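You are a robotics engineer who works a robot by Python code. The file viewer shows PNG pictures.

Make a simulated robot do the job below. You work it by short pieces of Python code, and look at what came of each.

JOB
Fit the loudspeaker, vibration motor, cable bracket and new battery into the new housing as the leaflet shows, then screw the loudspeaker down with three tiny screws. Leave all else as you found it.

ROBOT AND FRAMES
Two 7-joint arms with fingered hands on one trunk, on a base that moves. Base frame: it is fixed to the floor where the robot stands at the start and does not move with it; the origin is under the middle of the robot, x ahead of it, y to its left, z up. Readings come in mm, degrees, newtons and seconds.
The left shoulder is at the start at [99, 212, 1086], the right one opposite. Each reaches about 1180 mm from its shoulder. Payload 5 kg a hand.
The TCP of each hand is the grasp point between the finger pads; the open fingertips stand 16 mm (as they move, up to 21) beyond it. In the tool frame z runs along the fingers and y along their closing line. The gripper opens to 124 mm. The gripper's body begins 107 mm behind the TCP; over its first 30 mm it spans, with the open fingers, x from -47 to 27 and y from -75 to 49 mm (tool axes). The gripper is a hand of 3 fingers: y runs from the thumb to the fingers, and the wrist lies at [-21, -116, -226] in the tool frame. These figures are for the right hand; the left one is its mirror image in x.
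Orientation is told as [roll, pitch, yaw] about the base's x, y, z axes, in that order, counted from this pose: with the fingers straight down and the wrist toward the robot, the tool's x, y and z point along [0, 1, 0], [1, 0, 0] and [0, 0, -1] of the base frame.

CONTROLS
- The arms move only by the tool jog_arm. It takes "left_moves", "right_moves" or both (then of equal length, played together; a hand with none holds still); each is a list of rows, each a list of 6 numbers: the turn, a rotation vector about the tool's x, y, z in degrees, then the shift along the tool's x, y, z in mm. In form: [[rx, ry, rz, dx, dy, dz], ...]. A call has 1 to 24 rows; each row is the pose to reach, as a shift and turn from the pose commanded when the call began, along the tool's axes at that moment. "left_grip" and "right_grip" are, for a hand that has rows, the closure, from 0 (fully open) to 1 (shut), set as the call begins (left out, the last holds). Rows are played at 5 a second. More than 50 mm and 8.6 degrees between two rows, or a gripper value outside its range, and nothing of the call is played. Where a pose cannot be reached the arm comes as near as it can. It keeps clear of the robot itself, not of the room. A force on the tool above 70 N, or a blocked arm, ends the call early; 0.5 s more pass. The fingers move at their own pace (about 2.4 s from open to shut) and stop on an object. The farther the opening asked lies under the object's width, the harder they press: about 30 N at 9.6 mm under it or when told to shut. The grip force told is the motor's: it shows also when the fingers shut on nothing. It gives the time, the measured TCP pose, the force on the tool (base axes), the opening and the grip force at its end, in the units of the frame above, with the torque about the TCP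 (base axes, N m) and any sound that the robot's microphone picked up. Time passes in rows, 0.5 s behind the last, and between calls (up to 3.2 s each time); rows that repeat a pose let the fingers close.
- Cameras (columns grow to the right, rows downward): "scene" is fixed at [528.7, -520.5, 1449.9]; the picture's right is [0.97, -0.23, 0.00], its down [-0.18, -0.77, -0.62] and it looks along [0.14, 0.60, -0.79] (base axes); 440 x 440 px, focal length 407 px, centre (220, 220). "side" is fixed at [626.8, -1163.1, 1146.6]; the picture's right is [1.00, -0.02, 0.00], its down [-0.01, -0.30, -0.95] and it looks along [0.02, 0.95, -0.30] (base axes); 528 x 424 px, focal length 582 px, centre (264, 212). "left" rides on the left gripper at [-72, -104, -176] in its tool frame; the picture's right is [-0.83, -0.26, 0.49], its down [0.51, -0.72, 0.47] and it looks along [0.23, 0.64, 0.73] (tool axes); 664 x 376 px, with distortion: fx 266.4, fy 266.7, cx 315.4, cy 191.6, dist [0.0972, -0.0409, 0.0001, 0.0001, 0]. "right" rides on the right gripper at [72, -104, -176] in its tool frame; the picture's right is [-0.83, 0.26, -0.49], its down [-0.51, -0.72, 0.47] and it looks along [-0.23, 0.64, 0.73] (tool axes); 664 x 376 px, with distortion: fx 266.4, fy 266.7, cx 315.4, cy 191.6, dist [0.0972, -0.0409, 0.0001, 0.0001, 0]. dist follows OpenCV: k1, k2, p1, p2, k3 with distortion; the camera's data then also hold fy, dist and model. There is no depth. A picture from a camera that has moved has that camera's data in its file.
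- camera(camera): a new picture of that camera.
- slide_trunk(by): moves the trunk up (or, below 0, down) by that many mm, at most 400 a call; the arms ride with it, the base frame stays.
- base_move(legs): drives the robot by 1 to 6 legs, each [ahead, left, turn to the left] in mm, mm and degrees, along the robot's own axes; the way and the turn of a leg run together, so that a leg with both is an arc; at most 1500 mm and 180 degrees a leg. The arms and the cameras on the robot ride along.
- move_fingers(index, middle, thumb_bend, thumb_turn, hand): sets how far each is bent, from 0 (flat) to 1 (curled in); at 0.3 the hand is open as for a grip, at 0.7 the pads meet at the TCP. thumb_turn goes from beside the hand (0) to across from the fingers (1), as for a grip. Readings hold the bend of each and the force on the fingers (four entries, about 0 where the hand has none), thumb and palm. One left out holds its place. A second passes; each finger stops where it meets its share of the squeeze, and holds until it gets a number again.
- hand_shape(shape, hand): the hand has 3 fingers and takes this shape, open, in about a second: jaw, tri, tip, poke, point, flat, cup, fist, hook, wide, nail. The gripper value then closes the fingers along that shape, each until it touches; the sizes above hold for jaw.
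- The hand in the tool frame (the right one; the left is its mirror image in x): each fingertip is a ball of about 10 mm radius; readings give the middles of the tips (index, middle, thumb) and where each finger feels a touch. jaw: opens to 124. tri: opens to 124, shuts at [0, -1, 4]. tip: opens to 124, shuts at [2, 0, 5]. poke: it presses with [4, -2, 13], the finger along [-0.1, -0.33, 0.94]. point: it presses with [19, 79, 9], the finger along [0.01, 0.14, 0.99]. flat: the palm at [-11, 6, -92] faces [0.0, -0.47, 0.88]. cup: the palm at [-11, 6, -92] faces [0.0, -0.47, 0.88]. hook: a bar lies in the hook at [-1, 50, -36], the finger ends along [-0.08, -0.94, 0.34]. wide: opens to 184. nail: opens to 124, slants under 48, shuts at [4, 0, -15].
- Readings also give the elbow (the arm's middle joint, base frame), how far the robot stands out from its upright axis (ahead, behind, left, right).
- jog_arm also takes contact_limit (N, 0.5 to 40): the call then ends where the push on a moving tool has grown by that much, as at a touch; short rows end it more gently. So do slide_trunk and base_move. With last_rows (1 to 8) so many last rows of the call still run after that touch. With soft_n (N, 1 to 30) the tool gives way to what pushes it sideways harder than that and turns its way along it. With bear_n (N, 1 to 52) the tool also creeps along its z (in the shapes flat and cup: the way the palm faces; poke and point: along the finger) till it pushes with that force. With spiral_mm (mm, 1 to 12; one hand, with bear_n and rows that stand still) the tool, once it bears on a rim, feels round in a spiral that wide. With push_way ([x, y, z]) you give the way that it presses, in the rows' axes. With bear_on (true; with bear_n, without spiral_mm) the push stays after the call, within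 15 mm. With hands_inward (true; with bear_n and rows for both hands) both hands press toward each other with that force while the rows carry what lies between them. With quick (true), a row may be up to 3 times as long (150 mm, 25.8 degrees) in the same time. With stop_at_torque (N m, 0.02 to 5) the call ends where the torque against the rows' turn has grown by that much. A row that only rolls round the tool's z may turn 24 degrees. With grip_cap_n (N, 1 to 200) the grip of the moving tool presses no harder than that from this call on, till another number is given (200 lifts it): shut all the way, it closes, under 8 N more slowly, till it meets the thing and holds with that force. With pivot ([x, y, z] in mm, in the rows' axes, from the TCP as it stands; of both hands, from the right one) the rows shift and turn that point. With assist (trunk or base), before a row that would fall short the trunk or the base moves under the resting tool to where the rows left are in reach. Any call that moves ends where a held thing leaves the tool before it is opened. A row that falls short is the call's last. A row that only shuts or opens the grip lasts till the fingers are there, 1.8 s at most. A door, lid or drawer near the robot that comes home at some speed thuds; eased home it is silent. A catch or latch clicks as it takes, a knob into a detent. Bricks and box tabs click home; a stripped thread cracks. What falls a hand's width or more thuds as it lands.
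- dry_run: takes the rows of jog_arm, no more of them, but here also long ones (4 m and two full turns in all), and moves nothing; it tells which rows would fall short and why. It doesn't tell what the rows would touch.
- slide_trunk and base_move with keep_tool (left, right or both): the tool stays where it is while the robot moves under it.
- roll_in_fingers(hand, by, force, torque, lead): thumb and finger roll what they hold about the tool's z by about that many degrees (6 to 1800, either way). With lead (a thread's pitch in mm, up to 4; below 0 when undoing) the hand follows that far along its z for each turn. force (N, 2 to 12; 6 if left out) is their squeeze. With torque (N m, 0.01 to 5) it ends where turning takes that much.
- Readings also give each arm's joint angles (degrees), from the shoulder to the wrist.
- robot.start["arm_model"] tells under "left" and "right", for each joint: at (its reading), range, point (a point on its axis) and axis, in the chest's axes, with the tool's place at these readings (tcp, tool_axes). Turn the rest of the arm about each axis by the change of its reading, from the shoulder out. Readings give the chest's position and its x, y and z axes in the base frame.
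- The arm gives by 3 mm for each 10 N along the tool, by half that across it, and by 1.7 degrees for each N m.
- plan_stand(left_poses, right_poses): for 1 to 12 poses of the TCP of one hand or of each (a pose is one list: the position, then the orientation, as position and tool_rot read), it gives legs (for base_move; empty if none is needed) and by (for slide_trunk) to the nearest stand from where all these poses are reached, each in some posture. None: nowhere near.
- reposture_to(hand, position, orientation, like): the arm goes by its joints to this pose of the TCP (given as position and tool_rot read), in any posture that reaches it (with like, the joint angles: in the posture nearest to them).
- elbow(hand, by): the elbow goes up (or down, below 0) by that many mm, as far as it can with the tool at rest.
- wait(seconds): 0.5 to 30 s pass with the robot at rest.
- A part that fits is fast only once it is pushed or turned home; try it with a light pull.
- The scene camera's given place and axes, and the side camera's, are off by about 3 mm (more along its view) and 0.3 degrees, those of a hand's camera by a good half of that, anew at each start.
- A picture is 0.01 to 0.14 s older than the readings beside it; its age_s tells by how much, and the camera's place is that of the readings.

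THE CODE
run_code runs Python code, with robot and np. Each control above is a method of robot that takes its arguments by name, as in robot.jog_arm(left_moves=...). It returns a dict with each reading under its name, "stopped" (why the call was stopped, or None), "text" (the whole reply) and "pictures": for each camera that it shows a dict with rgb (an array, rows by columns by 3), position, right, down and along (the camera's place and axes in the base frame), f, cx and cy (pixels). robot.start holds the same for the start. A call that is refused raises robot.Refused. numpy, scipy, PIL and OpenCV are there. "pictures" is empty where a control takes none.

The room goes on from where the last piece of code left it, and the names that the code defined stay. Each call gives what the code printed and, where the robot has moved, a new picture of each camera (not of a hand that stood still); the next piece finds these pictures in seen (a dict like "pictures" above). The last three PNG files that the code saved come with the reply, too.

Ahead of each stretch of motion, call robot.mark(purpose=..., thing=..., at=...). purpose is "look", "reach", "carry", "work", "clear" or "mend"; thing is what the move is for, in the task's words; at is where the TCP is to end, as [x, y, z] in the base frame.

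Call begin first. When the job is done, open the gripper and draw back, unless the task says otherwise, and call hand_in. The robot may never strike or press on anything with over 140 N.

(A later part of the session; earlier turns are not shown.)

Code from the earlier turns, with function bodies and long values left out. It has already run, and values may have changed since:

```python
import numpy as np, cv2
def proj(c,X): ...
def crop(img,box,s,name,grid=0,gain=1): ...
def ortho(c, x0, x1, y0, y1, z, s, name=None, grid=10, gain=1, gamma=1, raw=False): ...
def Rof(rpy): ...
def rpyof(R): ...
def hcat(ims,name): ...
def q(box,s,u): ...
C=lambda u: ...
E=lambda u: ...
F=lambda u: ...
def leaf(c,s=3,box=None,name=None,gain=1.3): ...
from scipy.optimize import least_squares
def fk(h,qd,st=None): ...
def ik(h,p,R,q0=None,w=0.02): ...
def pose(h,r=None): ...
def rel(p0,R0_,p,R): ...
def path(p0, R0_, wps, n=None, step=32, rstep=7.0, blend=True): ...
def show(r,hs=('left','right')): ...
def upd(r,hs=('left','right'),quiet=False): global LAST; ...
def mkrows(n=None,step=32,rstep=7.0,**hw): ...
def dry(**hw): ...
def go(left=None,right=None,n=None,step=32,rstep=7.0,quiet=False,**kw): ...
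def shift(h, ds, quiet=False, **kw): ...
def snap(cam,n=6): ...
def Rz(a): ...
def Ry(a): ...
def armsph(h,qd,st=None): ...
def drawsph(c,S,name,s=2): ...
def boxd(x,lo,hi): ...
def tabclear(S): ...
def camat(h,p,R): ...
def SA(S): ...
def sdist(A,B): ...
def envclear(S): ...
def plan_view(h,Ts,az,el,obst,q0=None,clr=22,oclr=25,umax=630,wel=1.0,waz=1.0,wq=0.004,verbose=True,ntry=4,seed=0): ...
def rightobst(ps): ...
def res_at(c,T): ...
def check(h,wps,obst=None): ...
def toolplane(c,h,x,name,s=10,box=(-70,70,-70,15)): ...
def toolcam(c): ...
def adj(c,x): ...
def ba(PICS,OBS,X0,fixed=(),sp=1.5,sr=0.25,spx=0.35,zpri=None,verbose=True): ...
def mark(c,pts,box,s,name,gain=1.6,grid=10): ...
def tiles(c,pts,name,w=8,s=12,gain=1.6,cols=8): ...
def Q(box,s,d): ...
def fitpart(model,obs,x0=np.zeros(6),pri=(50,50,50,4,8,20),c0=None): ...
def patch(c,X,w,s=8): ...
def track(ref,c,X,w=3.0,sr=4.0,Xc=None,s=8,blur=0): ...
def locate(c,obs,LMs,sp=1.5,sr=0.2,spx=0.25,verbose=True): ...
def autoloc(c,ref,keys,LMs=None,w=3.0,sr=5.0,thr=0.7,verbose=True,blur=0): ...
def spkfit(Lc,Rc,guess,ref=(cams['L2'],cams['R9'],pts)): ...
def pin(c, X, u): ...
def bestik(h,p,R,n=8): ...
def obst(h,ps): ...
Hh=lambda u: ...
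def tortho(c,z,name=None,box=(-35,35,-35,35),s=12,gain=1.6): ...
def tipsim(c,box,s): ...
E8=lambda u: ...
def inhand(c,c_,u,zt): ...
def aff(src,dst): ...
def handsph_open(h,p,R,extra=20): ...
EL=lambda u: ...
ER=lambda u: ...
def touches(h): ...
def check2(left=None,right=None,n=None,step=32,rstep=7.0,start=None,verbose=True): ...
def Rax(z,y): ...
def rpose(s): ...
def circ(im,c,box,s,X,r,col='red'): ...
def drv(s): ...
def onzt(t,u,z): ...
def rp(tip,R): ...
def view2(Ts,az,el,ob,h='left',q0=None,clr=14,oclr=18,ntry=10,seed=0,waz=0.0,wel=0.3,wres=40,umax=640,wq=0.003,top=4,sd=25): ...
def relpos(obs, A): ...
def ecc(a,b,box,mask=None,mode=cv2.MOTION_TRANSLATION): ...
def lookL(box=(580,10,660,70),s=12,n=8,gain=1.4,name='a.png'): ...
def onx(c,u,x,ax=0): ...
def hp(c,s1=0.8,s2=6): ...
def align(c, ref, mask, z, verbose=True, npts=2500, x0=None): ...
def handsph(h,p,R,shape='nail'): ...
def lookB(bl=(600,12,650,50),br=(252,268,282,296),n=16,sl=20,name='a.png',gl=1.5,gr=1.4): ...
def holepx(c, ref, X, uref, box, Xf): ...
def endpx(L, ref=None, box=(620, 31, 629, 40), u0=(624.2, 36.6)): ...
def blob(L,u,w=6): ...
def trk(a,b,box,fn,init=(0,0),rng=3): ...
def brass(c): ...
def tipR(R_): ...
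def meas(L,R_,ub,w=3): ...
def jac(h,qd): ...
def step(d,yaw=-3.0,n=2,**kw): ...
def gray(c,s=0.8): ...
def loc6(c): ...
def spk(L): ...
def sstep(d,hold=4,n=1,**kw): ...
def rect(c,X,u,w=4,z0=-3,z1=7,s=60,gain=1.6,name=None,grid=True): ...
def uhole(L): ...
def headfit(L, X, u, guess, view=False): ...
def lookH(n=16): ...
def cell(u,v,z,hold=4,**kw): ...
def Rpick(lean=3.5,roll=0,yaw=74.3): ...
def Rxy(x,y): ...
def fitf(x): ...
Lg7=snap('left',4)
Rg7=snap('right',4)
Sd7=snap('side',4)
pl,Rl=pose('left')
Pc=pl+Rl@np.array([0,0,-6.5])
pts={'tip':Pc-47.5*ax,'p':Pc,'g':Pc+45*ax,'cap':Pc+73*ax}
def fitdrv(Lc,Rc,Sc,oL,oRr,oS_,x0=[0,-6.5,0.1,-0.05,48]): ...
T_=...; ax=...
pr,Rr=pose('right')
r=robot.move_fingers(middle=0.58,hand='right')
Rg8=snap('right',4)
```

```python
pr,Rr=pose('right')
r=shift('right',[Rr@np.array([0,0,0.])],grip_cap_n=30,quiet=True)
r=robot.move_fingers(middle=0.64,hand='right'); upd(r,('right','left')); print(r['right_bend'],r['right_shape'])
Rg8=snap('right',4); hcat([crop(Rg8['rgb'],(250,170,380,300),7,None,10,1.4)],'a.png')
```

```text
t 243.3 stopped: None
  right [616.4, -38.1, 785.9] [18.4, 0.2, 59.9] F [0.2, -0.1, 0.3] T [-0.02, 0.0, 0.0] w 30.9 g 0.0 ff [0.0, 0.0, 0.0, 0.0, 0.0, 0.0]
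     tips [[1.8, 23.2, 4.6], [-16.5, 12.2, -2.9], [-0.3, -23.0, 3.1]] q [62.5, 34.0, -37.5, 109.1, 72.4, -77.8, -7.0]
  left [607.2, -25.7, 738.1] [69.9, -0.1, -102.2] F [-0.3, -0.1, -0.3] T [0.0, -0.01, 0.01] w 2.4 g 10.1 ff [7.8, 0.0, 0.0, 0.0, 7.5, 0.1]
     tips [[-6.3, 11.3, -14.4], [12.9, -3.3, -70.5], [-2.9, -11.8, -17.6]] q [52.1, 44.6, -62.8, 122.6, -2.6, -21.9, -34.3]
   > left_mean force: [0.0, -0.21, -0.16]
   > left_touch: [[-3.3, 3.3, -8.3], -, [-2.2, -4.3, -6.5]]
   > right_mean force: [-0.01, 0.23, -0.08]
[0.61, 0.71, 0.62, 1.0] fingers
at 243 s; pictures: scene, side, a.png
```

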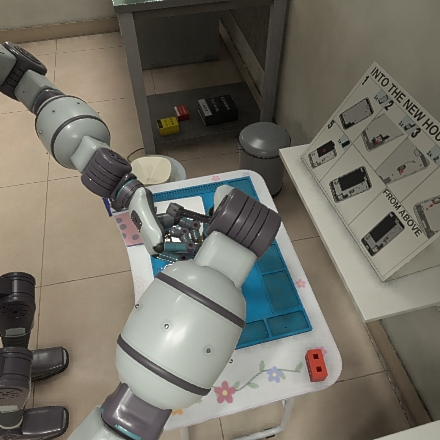

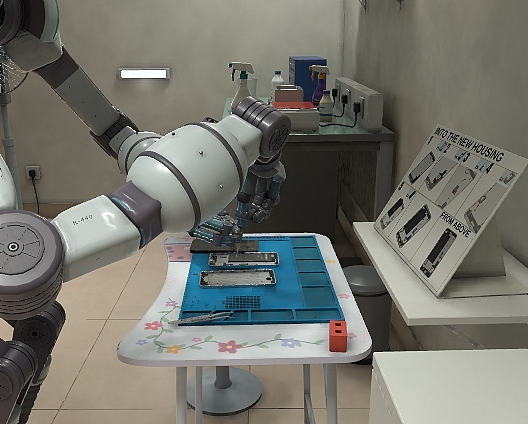

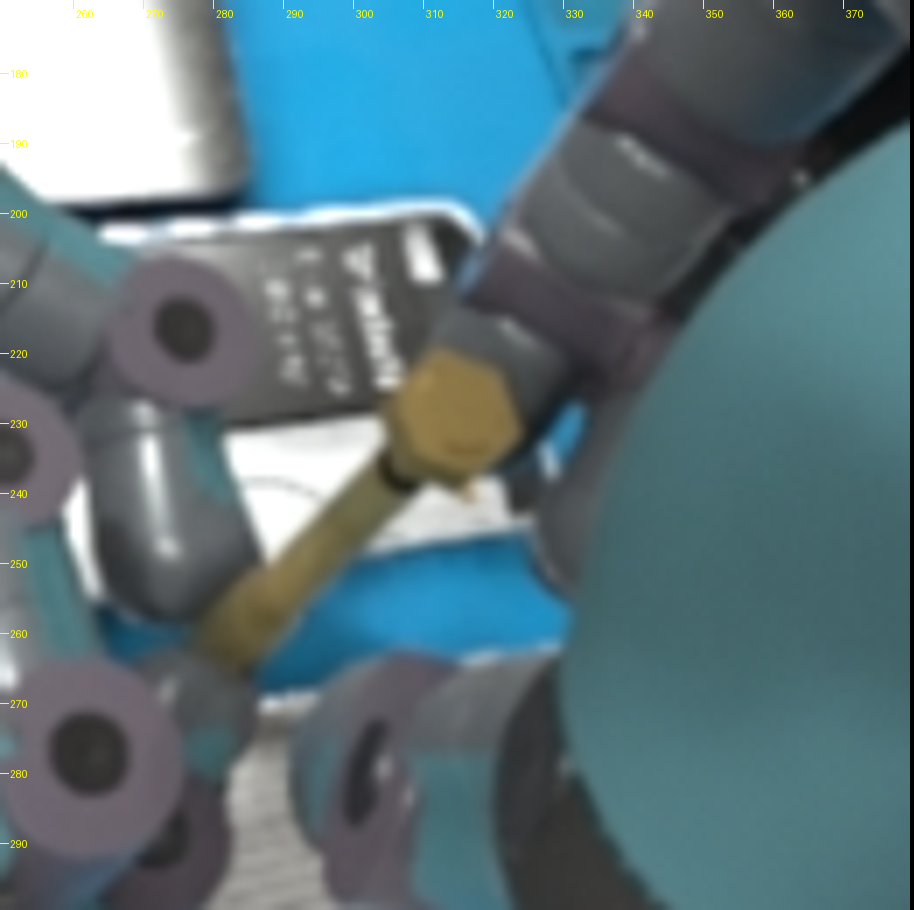

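```python
r=robot.move_fingers(middle=0.65,hand='right'); upd(r,('right',)); print(r['right_bend'])
Lg9=snap('left',4); Rg9=snap('right',4); Sd9=snap('side',4)
hcat([crop(Rg9['rgb'],(270,200,350,280),9,None,10,1.4),crop(Lg9['rgb'],(285,205,380,270),7,None,10,1.4)],'a.png')
print(ecc(Lg7,Lg9,(325,215,375,245)),ecc(Rg7,Rg9,(303,220,322,240)))
```

```text
t 244.2 stopped: None
  right [616.4, -38.1, 785.9] [18.4, 0.2, 59.9] F [-0.3, 1.0, 0.0] T [-0.02, -0.01, 0.03] w 30.8 g 0.1 ff [0.1, 0.0, 0.0, 0.0, 0.1, 0.0]
     tips [[2.2, 22.3, 4.9], [-15.7, 16.5, 5.0], [-0.3, -23.0, 3.1]] q [62.5, 34.0, -37.5, 109.1, 72.4, -77.8, -7.0]
   > left_mean force: [-0.08, 0.26, -0.33]
   > left_touch: [[-3.7, 4.0, -7.9], -, [-2.0, -4.5, -6.6]]
   > right_mean force: [0.03, -0.06, -0.09]
[0.61, 0.65, 0.62, 1.0]
(array([0.09, 0.23]), 0.997) (array([-0.04,  0.62]), 0.953)
at 244 s; pictures: scene, side, a.png
```

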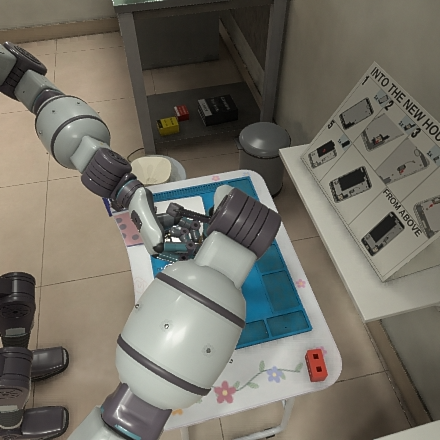

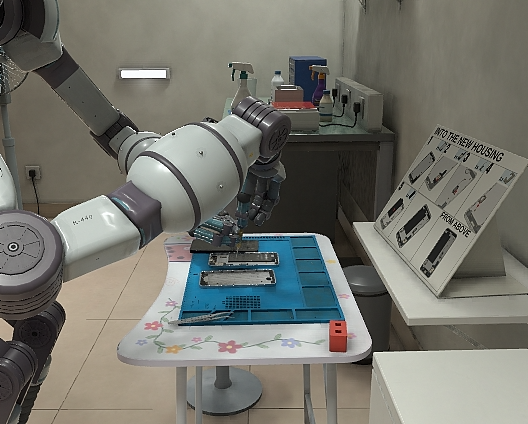

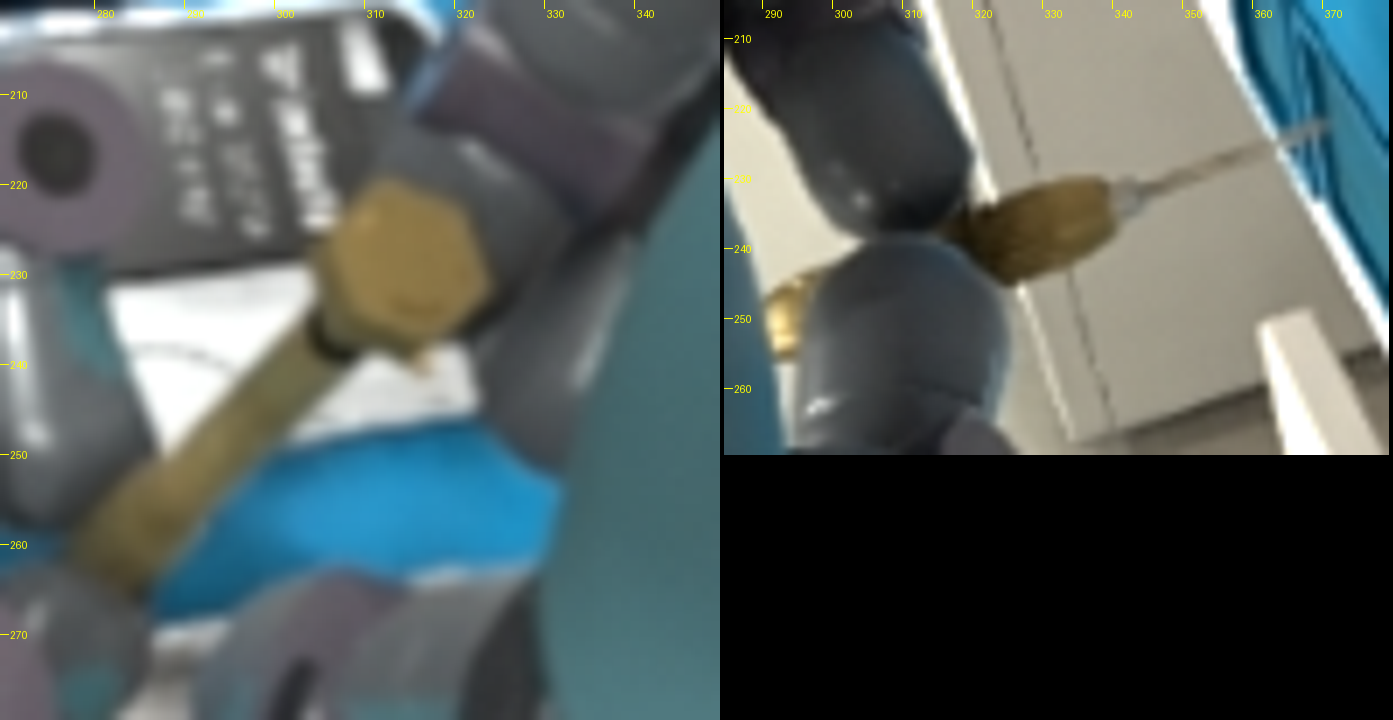

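```python
T_,ax=fitdrv(Lg9,Rg9,Sd9,[(0,(370.6,222.2),.8),(None,(340,233.2),.6),(None,(292,250.5),.8)],[(121,(313.6,228.8),.6),(None,(297,246.6),.4)],[(None,(237,250),.4),(None,(240,232),.4)])
pr,Rr=pose('right'); G=T_+90*ax
RR=Rax(-ax,Rr[:,1]); print(rpyof(RR),Rr.T@(G-pr))
W=[(G-RR@np.array([-1,5,6.]),RR),(G-RR@np.array([-4.8,12.3,4.7]),RR)]
r=go(right=W,n=4)
r=robot.move_fingers(thumb_bend=0.735,hand='right'); upd(r,('right','left')); print(r['right_bend'])
Rg10=snap('right',4); hcat([crop(Rg10['rgb'],(260,180,370,290),8,None,10,1.4)],'a.png')
```

```text
[ 0.17 -7.91  0.09 -0.17 52.   -1.62  1.68 -1.03  1.32 -0.93 -0.6 ] [ 0.3  0.2 -0.   0.1  0.2 -0.2 -0.2 -0.8 -0.6 -0.5  0.1 -1.4 -0.2  0.7 -1.9 -0.6 -0.4]
[11.31 -1.31 59.6 ] [10.61  2.81 11.66]
t 245.4 stopped: None
  right [597.5, -38.0, 780.8] [10.8, -1.7, 59.8] F [0.6, 0.8, -0.3] T [0.03, -0.03, 0.03] w 30.8 g 0.6 ff [0.8, 0.1, 0.0, 0.0, 0.1, 0.1]
     tips [[2.2, 22.3, 4.9], [-15.7, 16.5, 5.0], [-1.0, -23.6, 3.4]] q [59.6, 36.3, -38.2, 116.4, 64.8, -74.6, -5.7]
   > left_touch: [[-3.1, 4.1, -8.2], [20.6, 36.1, -29.0], [-4.5, -4.0, -6.6]]
   > right_touch: [[-3.5, 18.3, 4.1], -, [4.8, -25.8, 14.9]]
   > right joints allow a turn about the tool's z of: [80.0, -180.0]
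t 246.3 stopped: None
  right [597.3, -37.7, 780.5] [10.9, -1.5, 59.8] F [0.1, 1.0, 0.6] T [-0.04, 0.01, -0.04] w 12.0 g 0.1 ff [0.9, 0.0, 0.0, 0.1, 0.1, 0.1]
     tips [[2.3, 23.2, 5.6], [-15.7, 16.5, 5.0], [1.7, -3.9, 1.2]] q [59.6, 36.3, -38.2, 116.3, 64.9, -74.7, -5.7]
  left [607.3, -26.2, 737.1] [70.0, 0.0, -102.2] F [0.0, -0.8, -0.3] T [0.0, -0.02, 0.04] w 2.3 g 10.2 ff [9.4, 0.0, 0.0, 0.0, 8.3, 0.1]
     tips [[-6.3, 11.3, -14.4], [12.9, -3.3, -70.5], [-2.9, -11.8, -17.6]] q [52.1, 44.6, -62.9, 122.6, -2.6, -21.9, -34.3]
   > left_mean force: [-0.52, 0.16, -0.75]
   > left_touch: [[-2.1, 3.8, -7.1], -, [-2.8, -4.0, -7.9]]
   > right_mean force: [0.6, 0.36, 0.39]
   > right_touch: [[-3.5, 17.6, 4.3], -, -]
[0.61, 0.65, 0.73, 1.0]
at 246 s; pictures: scene, right, side, a.png
```

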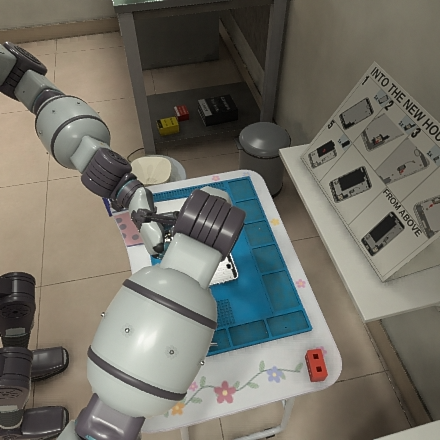

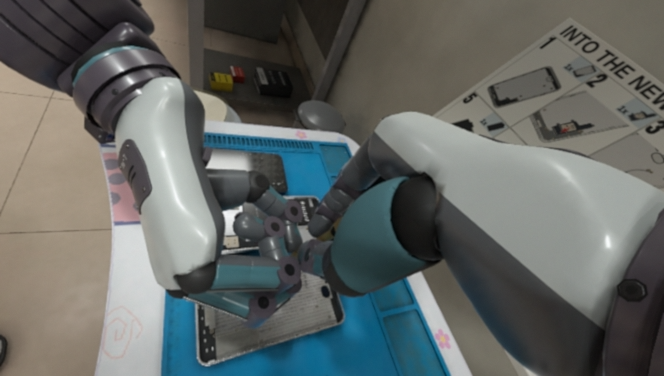

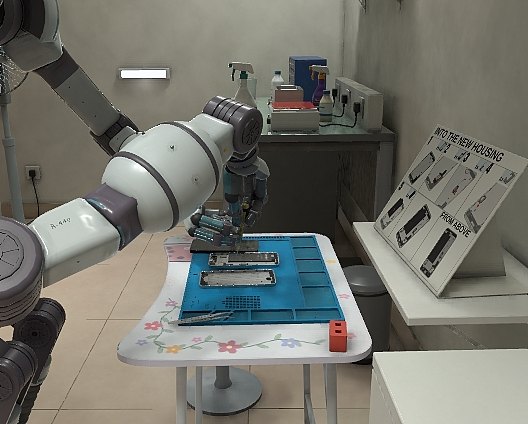

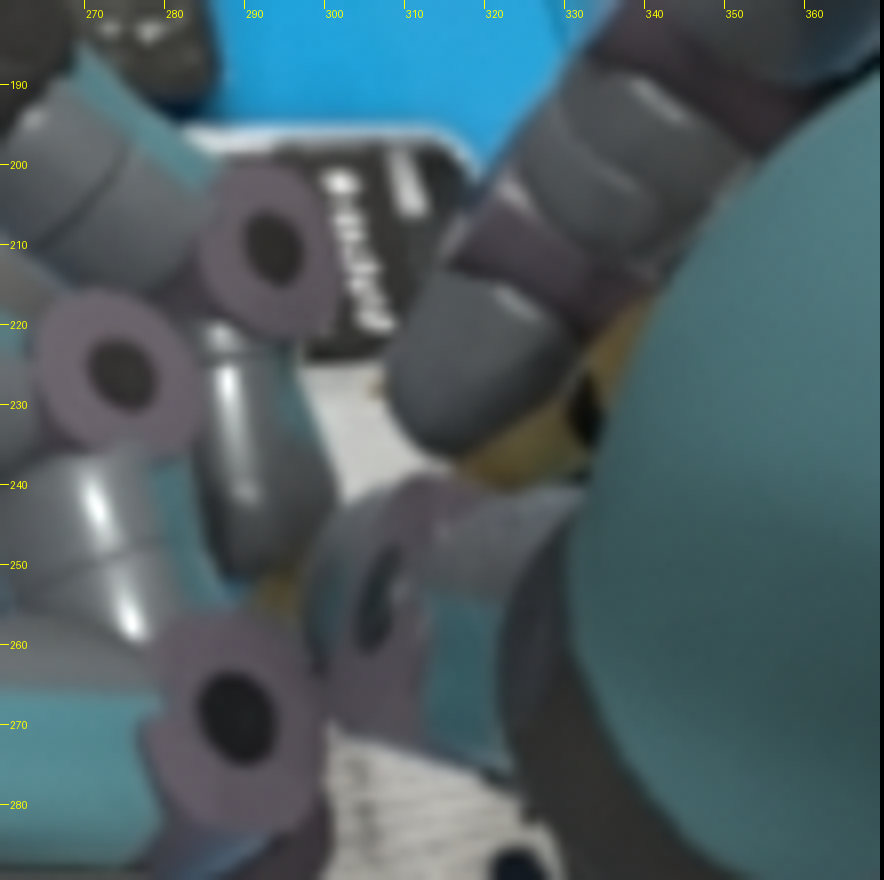

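```python
r=robot.move_fingers(index=0.605,thumb_bend=0.655,hand='right'); upd(r,('right',)); print(r['right_bend'])
```

```text
t 247.3 stopped: None
  right [597.7, -37.9, 780.6] [10.9, -1.5, 59.8] F [1.3, 0.1, 1.3] T [-0.01, -0.04, -0.01] w 28.3 g 0.0 ff [0.0, 0.1, 0.0, 0.1, 0.0, 0.1]
     tips [[8.3, 25.1, 5.4], [-15.6, 18.6, 5.3], [0.5, -17.7, 1.9]] q [59.6, 36.3, -38.2, 116.2, 64.9, -74.7, -5.8]
   > left_mean force: [-1.2, -0.37, -0.74]
   > left_touch: [[-0.7, 4.1, -7.1], [19.5, 32.2, -28.6], [-0.6, -4.2, -7.3]]
   > right_mean force: [1.2, 0.3, 0.22]
   > right_touch: [-, -, [3.4, -21.9, 16.6]]
[0.6, 0.65, 0.65, 1.0]
at 247 s; pictures: scene, right, side
```

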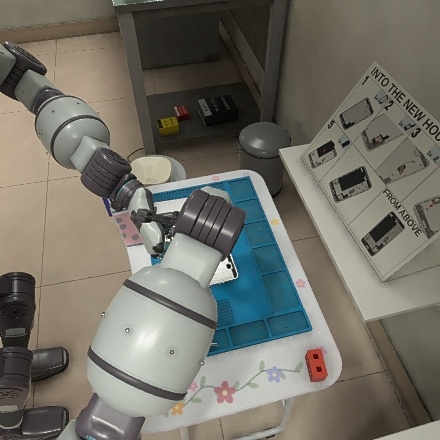

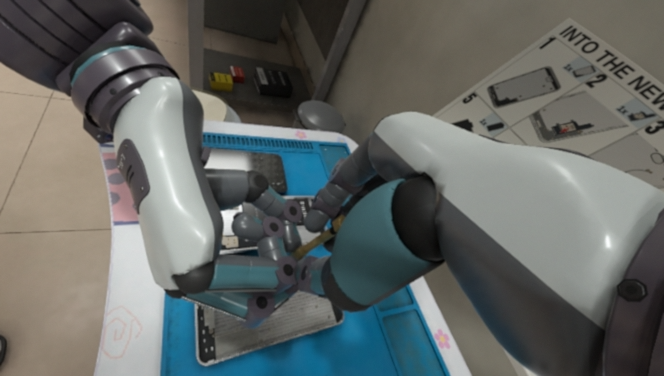

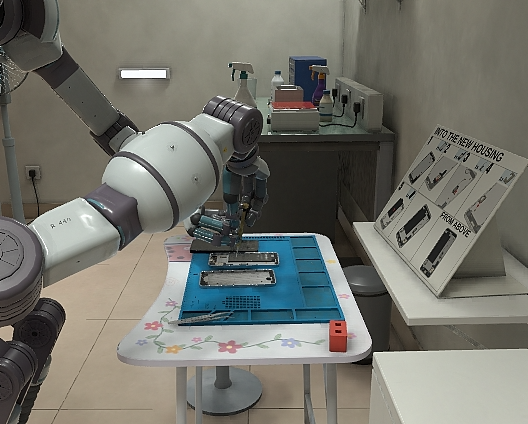

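```python
pr,Rr=pose('right')
r=shift('right',[Rr@np.array([-2.5,7,-1]),Rr@np.array([-13.5,10,-2]),Rr@np.array([-25,11,-3])])
r=shift('right',[[0,0,0]]*2,right_grip=0.985); print(r['right_shape'],r['right_bend'])
```

```text
t 248.3 stopped: None
  right [625.4, -41.0, 780.6] [11.0, -1.5, 59.8] F [-0.3, -0.2, -0.2] T [0.01, 0.02, -0.01] w 29.5 g 0.1 ff [0.1, 0.0, 0.1, 0.0, 0.0, 0.1]
     tips [[8.3, 25.1, 5.4], [-15.6, 18.6, 5.3], [0.2, -19.1, 3.6]] q [61.6, 35.0, -38.3, 112.1, 66.2, -74.8, -8.1]
   > left_touch: [[-1.0, 3.9, -7.1], -, [-2.0, -4.1, -7.4]]
   > right joints allow a turn about the tool's z of: [90.0, -180.0]
t 250.1 stopped: None
  right [624.9, -40.8, 780.8] [10.9, -1.5, 59.8] F [0.4, 0.2, -0.7] T [0.0, -0.02, -0.02] w 0.0 g 30.1 ff [0.1, 0.0, 0.0, 0.0, 0.1, 0.0]
     tips [[3.8, 8.5, 4.7], [-12.1, -4.2, -59.8], [0.3, -6.0, 3.7]] q [61.6, 35.1, -38.3, 112.2, 66.1, -74.7, -8.1]
   > left_mean force: [-0.26, -0.01, -0.4]
   > left_touch: [[-1.1, 3.9, -6.5], -, [-2.2, -3.5, -7.4]]
   > right_mean force: [-0.23, -0.24, 0.14]
   > right joints allow a turn about the tool's z of: [90.0, -180.0]
tip [0.69, 0.94, 0.7, 1.0]
at 250 s; pictures: scene, right, side
```

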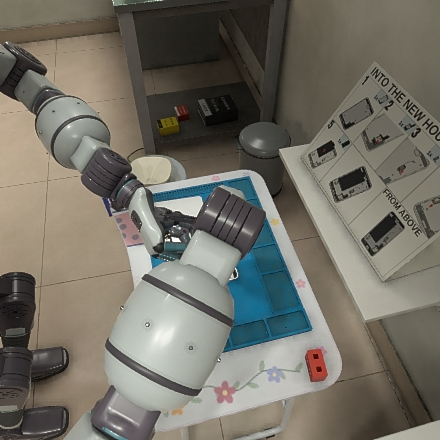

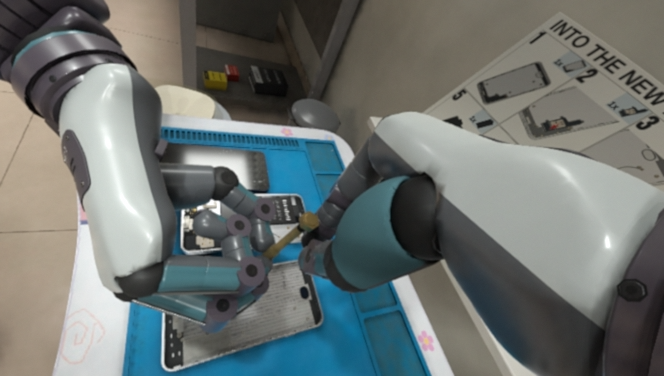

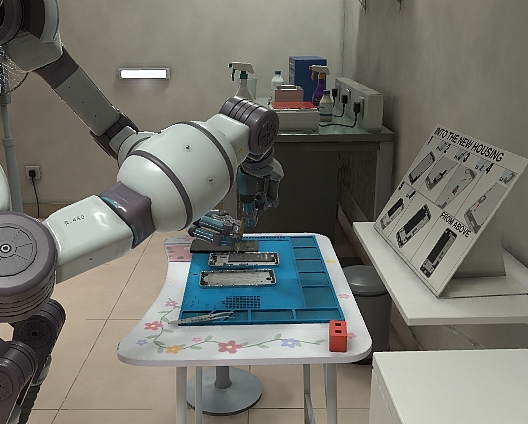

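```python
for k in range(4):
    kw=dict(middle=0.66)
    if k==0: kw['thumb_bend']=0.64
    r=robot.move_fingers(hand='right',**kw); upd(r,('right',),quiet=True); print(r['t'],r['right_bend'],r['right_fingertips'],r['right_grasp_force'],r.get('left_touch'))
    if r['right_fingertips'][1][2]>1: break
```

```text
251.4 [0.77, 0.82, 0.61, 1.0] [[7.3, -17.9, -6.8], [-13.3, 0.1, -32.1], [-5.7, -25.2, 4.3]] 0.1 [[-1.4, 3.5, -8.1], None, [-3.6, -5.3, -7.8]]
252.8 [0.77, 0.74, 0.61, 1.0] [[7.3, -17.9, -6.8], [-13.6, 5.9, -7.8], [-5.7, -25.2, 4.3]] 0.1 [[-1.9, 3.6, -7.7], None, [-3.2, -5.1, -7.9]]
253.7 [0.77, 0.66, 0.61, 1.0] [[7.3, -17.9, -6.8], [-15.7, 15.6, 5.8], [-5.7, -25.2, 4.3]] 0.1 [[-1.3, 4.4, -8.4], None, [-2.6, -4.5, -7.4]]
at 254 s; pictures: scene, right, side
```

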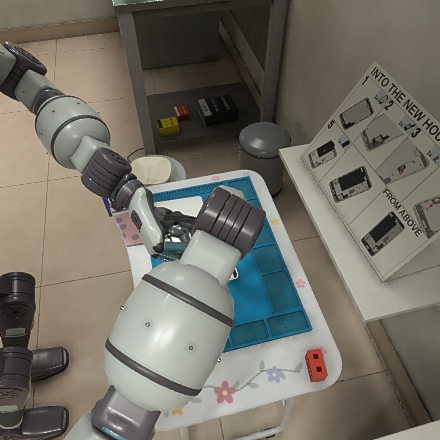

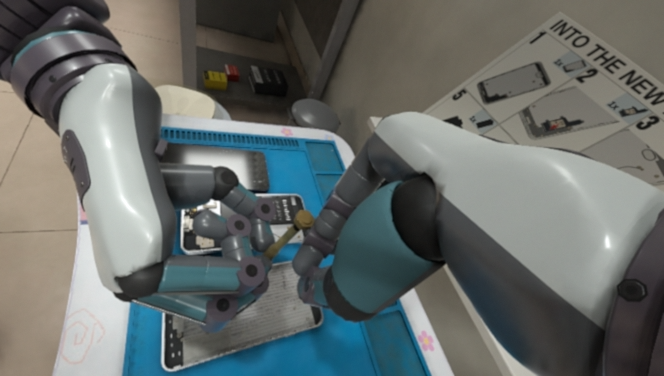

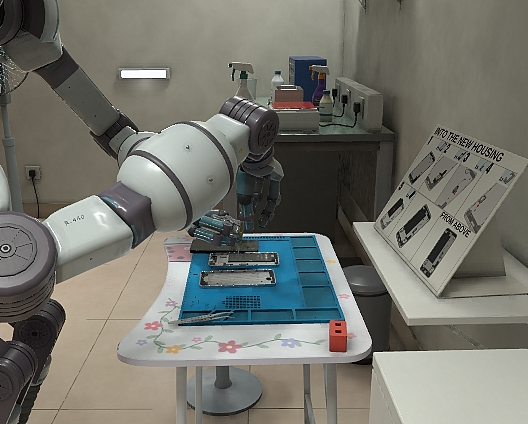

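```python
r=shift('right',[[0,0,0]]*2,right_grip=0.955); print(r['right_shape'],r['right_bend'])
if r['right_grasp_force']<2:
    for k in range(4):
        kw=dict(middle=0.685)
        if k==0: kw['thumb_bend']=0.645
        r=robot.move_fingers(hand='right',**kw); upd(r,('right',),quiet=True); print(r['t'],r['right_bend'],r['right_fingertips'],r['right_grasp_force'],r.get('left_touch'))
        if r['right_fingertips'][1][2]>1: break
Lg11=snap('left',4); Rg11=snap('right',4); Sd11=snap('side',4)
hcat([crop(Rg11['rgb'],(260,200,340,280),9,None,10,1.4),crop(Lg11['rgb'],(285,205,380,270),7,None,10,1.4)],'a.png')
hcat([crop(Sd11['rgb'],(215,185,285,260),10,None,5,1.5)],'b.png')
```

```text
t 254.4 stopped: None
  right [624.9, -40.8, 780.8] [10.9, -1.5, 59.8] F [-1.0, 0.0, -0.2] T [-0.01, 0.0, -0.01] w 6.4 g 0.1 ff [0.1, 0.0, 0.0, 0.1, 0.0, 0.0]
     tips [[3.4, 12.1, 4.9], [-11.8, -5.4, -54.4], [-0.1, -15.0, 4.3]] q [61.6, 35.1, -38.3, 112.2, 66.1, -74.7, -8.1]
   > left_mean force: [-0.25, 0.07, -0.35]
   > left_touch: [[-2.2, 3.5, -7.9], -, [-1.9, -4.6, -8.2]]
   > right_mean force: [-0.34, -0.07, 0.02]
   > right joints allow a turn about the tool's z of: [90.0, -180.0]
tip [0.67, 0.92, 0.68, 1.0]
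255.7 [0.67, 0.82, 0.65, 1.0] [[3.2, 13.1, 4.5], [-13.8, -2.2, -32.2], [0.1, -20.1, 4.6]] 0.1 [[-1.6, 4.5, -7.7], None, [-2.0, -4.5, -8.3]]
257.1 [0.67, 0.75, 0.65, 1.0] [[3.2, 13.1, 4.5], [-14.0, 1.8, -9.2], [0.1, -20.1, 4.6]] 0.1 [[-2.9, 4.0, -8.9], None, [-2.8, -3.8, -6.7]]
258.1 [0.67, 0.69, 0.65, 1.0] [[3.2, 13.1, 4.5], [-15.7, 12.5, 4.2], [0.1, -20.1, 4.6]] 0.0 [[-3.2, 3.9, -8.7], None, [-2.7, -4.4, -7.0]]
at 258 s; pictures: scene, right, side, a.png, b.png
```

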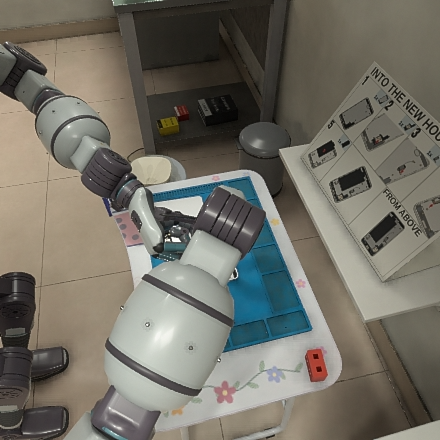

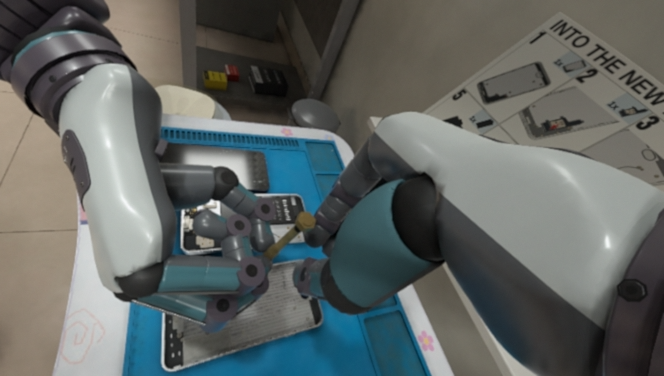

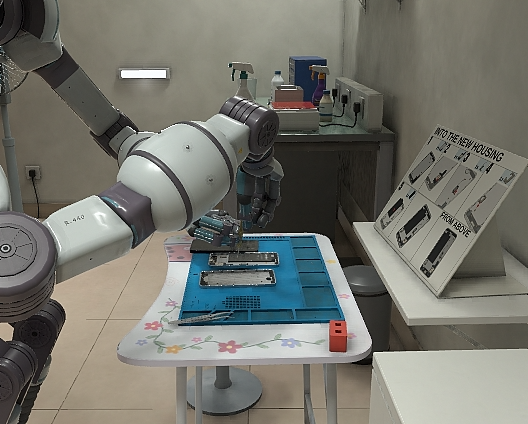

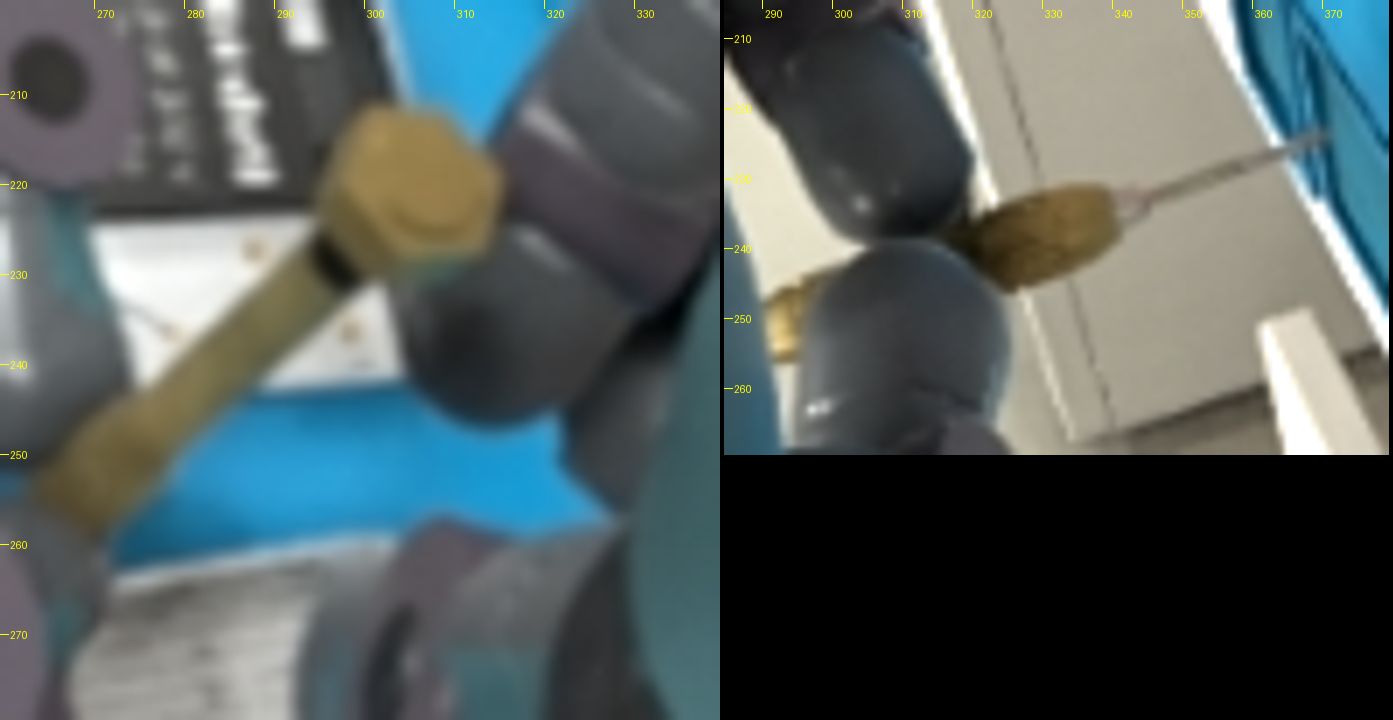

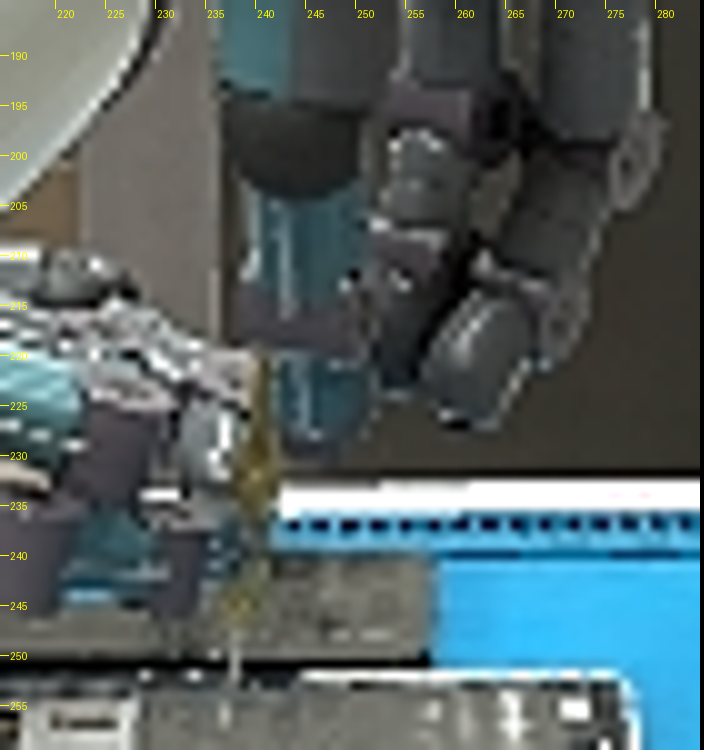

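```python
T_,ax=fitdrv(Lg11,Rg11,Sd11,[(0,(371.2,223.2),.8),(None,(340.5,234),.6),(None,(292,251),.8)],[(121,(304.8,221),.6),(None,(285,239.6),.4)],[(None,(238,250),.4),(None,(240.6,224),.4)])
pr,Rr=pose('right'); G=T_+92*ax
RR=Rax(-ax,Rr[:,1]); print(rpyof(RR),Rr.T@(G-pr))
W=[(G-RR@np.array([13,-3.5,5.]),RR),(G-RR@np.array([-1,-3.5,4.5]),RR),(G-RR@np.array([-4.3,2.5,4.3]),RR)]
r=go(right=W,n=6,grip_cap_n=9)
r=robot.move_fingers(middle=0.712,thumb_bend=0.70,hand='right'); upd(r,('right','left')); print(r['right_bend'])
Rg12=snap('right',4); hcat([crop(Rg12['rgb'],(260,180,370,290),8,None,10,1.4)],'a.png')
```

```text
[ 0.1  -7.44  0.08 -0.22 50.92 -1.5   1.8  -0.91  1.36 -0.74  0.2 ] [ 0.5  0.5 -0.1 -0.5  0.  -0.4 -0.2 -0.2 -0.9 -0.4  0.3 -1.1 -0.1  0.6 -1.2 -0.5  0.1]
[ 8.47 -1.71 59.77] [23.52  0.1   5.07]
t 259.7 stopped: None
  right [599.5, -28.3, 785.3] [8.7, -2.2, 59.8] F [0.8, -0.2, 0.4] T [-0.02, -0.02, 0.04] w 18.1 g 0.2 ff [0.0, 0.0, 0.0, 0.0, 0.1, 0.1]
     tips [[3.2, 13.1, 4.5], [-15.2, 13.1, 5.4], [0.1, -20.1, 4.6]] q [59.9, 35.6, -39.0, 117.2, 62.2, -74.3, -5.1]
   > left_touch: [[-3.3, 3.5, -8.9], [22.8, 26.3, -28.4], [-3.3, -5.2, -7.1]]
   > right_touch: [-, -, [4.1, -25.3, 15.1]]
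   > right joints allow a turn about the tool's z of: [80.0, -190.0]
t 261.0 stopped: None
  right [599.4, -28.1, 785.1] [8.8, -2.1, 60.0] F [0.3, 0.0, 0.6] T [-0.03, -0.01, 0.0] w 9.7 g 0.6 ff [0.6, 0.5, 0.0, 0.0, 0.0, 0.0]
     tips [[3.2, 13.1, 4.5], [-14.9, 6.9, 1.3], [-0.8, -11.5, 3.5]] q [59.9, 35.6, -39.0, 117.2, 62.3, -74.3, -5.1]
  left [606.3, -25.9, 737.2] [70.0, -0.1, -102.2] F [-0.6, 0.4, -0.8] T [0.02, 0.01, 0.0] w 1.3 g 9.5 ff [7.3, 0.0, 0.0, 0.1, 8.4, 0.1]
     tips [[-6.2, 10.2, -14.6], [12.9, -3.3, -70.5], [-3.1, -12.4, -16.2]] q [52.1, 44.6, -62.8, 122.6, -2.6, -21.9, -34.3]
   > left_mean force: [-0.44, -0.39, -0.53]
   > left_touch: [[-3.3, 3.1, -9.1], -, [-3.2, -4.8, -7.2]]
   > right_mean force: [0.28, 0.29, -0.13]
   > right_touch: [[-3.4, 7.8, 3.3], [-5.6, 5.5, 2.3], -]
[0.67, 0.71, 0.7, 1.0]
at 261 s; pictures: scene, right, side, a.png
```

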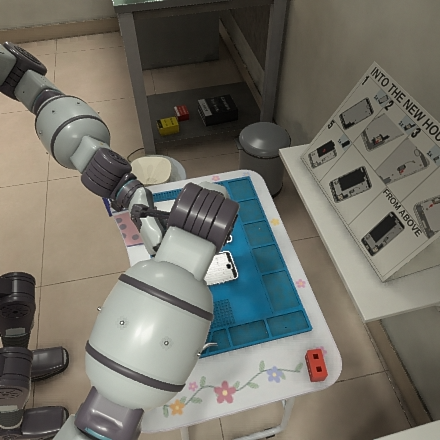

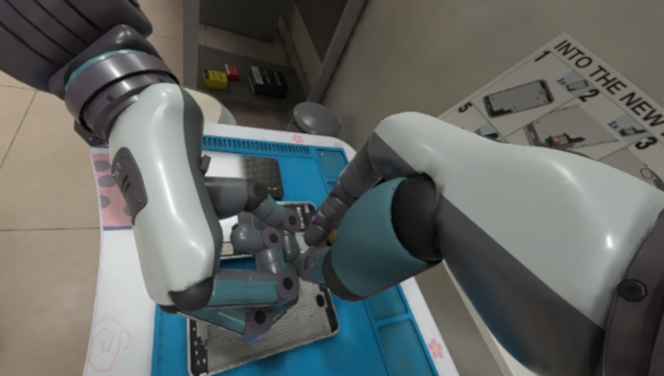

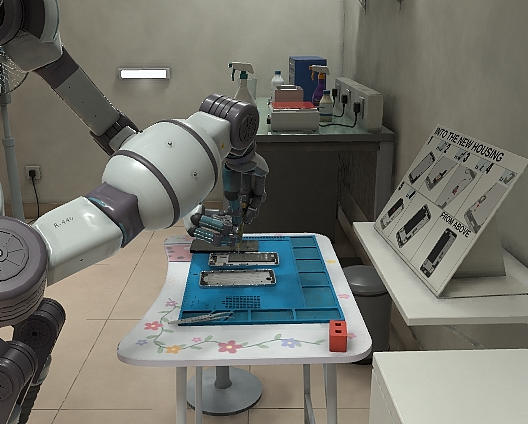

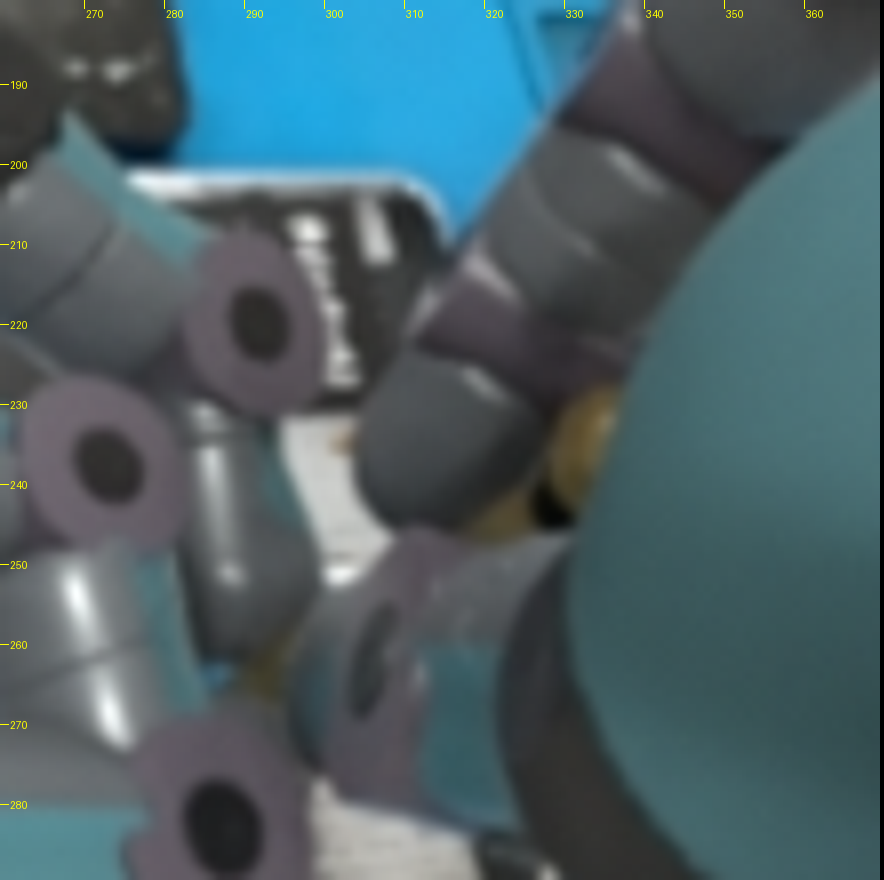

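```python
r=robot.move_fingers(thumb_bend=0.735,hand='right'); upd(r,('right','left')); print(r['right_bend'])
```

```text
t 262.4 stopped: None
  right [599.2, -28.2, 785.2] [8.8, -2.1, 59.8] F [-1.2, -1.6, 0.4] T [0.0, 0.02, 0.02] w 5.0 g 5.4 ff [2.8, 3.3, 0.0, 0.0, 5.7, 0.0]
     tips [[3.3, 13.4, 5.4], [-14.2, 6.4, 3.1], [2.7, -4.8, 2.6]] q [59.9, 35.6, -39.0, 117.2, 62.3, -74.3, -5.1]
  left [606.6, -25.7, 736.9] [69.9, -0.1, -102.2] F [1.5, 1.2, -1.2] T [-0.04, 0.06, -0.03] w 1.2 g 9.7 ff [8.1, 0.1, 0.0, 0.0, 9.6, 0.1]
     tips [[-6.2, 10.2, -14.6], [12.9, -3.3, -70.5], [-3.1, -12.4, -16.2]] q [52.1, 44.6, -62.8, 122.5, -2.5, -21.8, -34.3]
   > left_mean force: [0.39, 0.65, -0.04]
   > left_touch: [[-3.4, 3.4, -9.6], -, [0.8, -4.1, -7.6]]
   > right_mean force: [-0.58, -0.49, -0.05]
   > right_touch: [[-1.9, 8.0, 5.0], [-8.6, 5.4, 1.7], [-2.3, 2.3, 3.2]]
[0.65, 0.71, 0.7, 1.0]
at 262 s; pictures: scene, right, side
```

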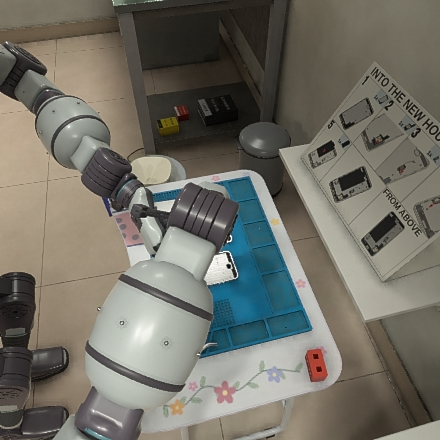

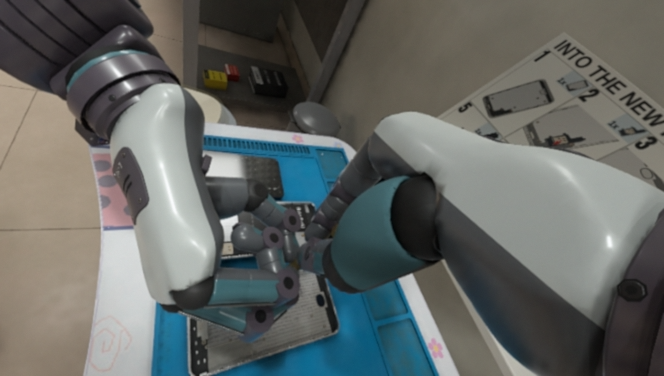

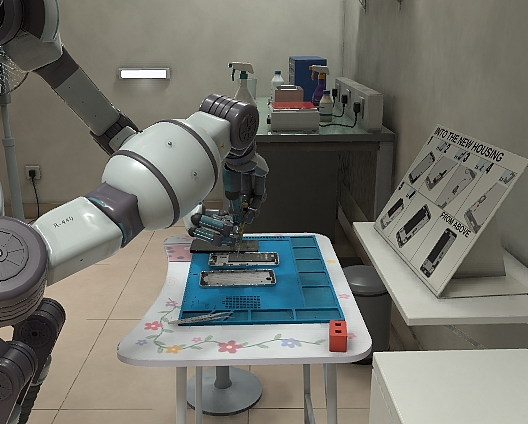

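```python
pl,Rl=pose('left')
robot.mark(purpose='clear',thing='screwdriver (left hand lets go)',at=[float(x) for x in pl+Rl@np.array([0,0,-45])])
r=shift('left',[[0,0,0],[0,0,0],Rl@np.array([-1,0,-8]),Rl@np.array([-2,-3,-25]),Rl@np.array([-2,-10,-45])],left_grip=0.83)
show(r,('right',))
Lg13=snap('left',6); Rg13=snap('right',6); Sd13=snap('side',6)
hcat([crop(Rg13['rgb'],(240,200,360,310),7,None,10,1.4)],'a.png')
hcat([crop(Lg13['rgb'],(220,200,380,330),7,None,10,1.4)],'b.png')
hcat([crop(Sd13['rgb'],(215,185,285,260),10,None,5,1.5)],'c.png')
```

```text
t 264.9 stopped: None
  left [565.5, -6.7, 752.0] [69.9, -0.1, -102.3] F [-0.8, -0.5, 0.3] T [-0.02, -0.02, 0.03] w 20.5 g 0.2 ff [0.1, 0.0, 0.0, 0.0, 0.0, 0.1]
     tips [[-4.4, 19.5, -13.8], [13.0, -4.4, -57.5], [-2.8, -22.1, -15.9]] q [47.4, 48.3, -60.7, 128.4, -4.9, -23.0, -33.6]
   > right_touch: [[-2.4, 9.8, 4.4], [-6.9, 6.6, 3.1], [-1.6, 3.3, 2.3]]
   > left joints allow a turn about the tool's z of: [170.0, -80.0]
t 264.9 stopped: None
  right [599.3, -28.2, 785.0] [8.8, -2.1, 59.8] F [-0.5, 0.1, 0.6] T [-0.02, 0.01, 0.03] w 5.0 g 5.6 ff [2.9, 3.4, 0.0, 0.0, 5.0, 0.0]
     tips [[1.6, 15.4, 6.1], [-15.1, 6.2, 1.9], [1.8, -4.0, 3.6]] q [59.9, 35.6, -39.0, 117.2, 62.3, -74.3, -5.1]
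   > right_touch: [[-2.4, 9.8, 4.4], [-6.9, 6.6, 3.1], [-1.6, 3.3, 2.3]]
   > left joints allow a turn about the tool's z of: [170.0, -80.0]
at 265 s; pictures: scene, left, side, a.png, b.png, c.png
```

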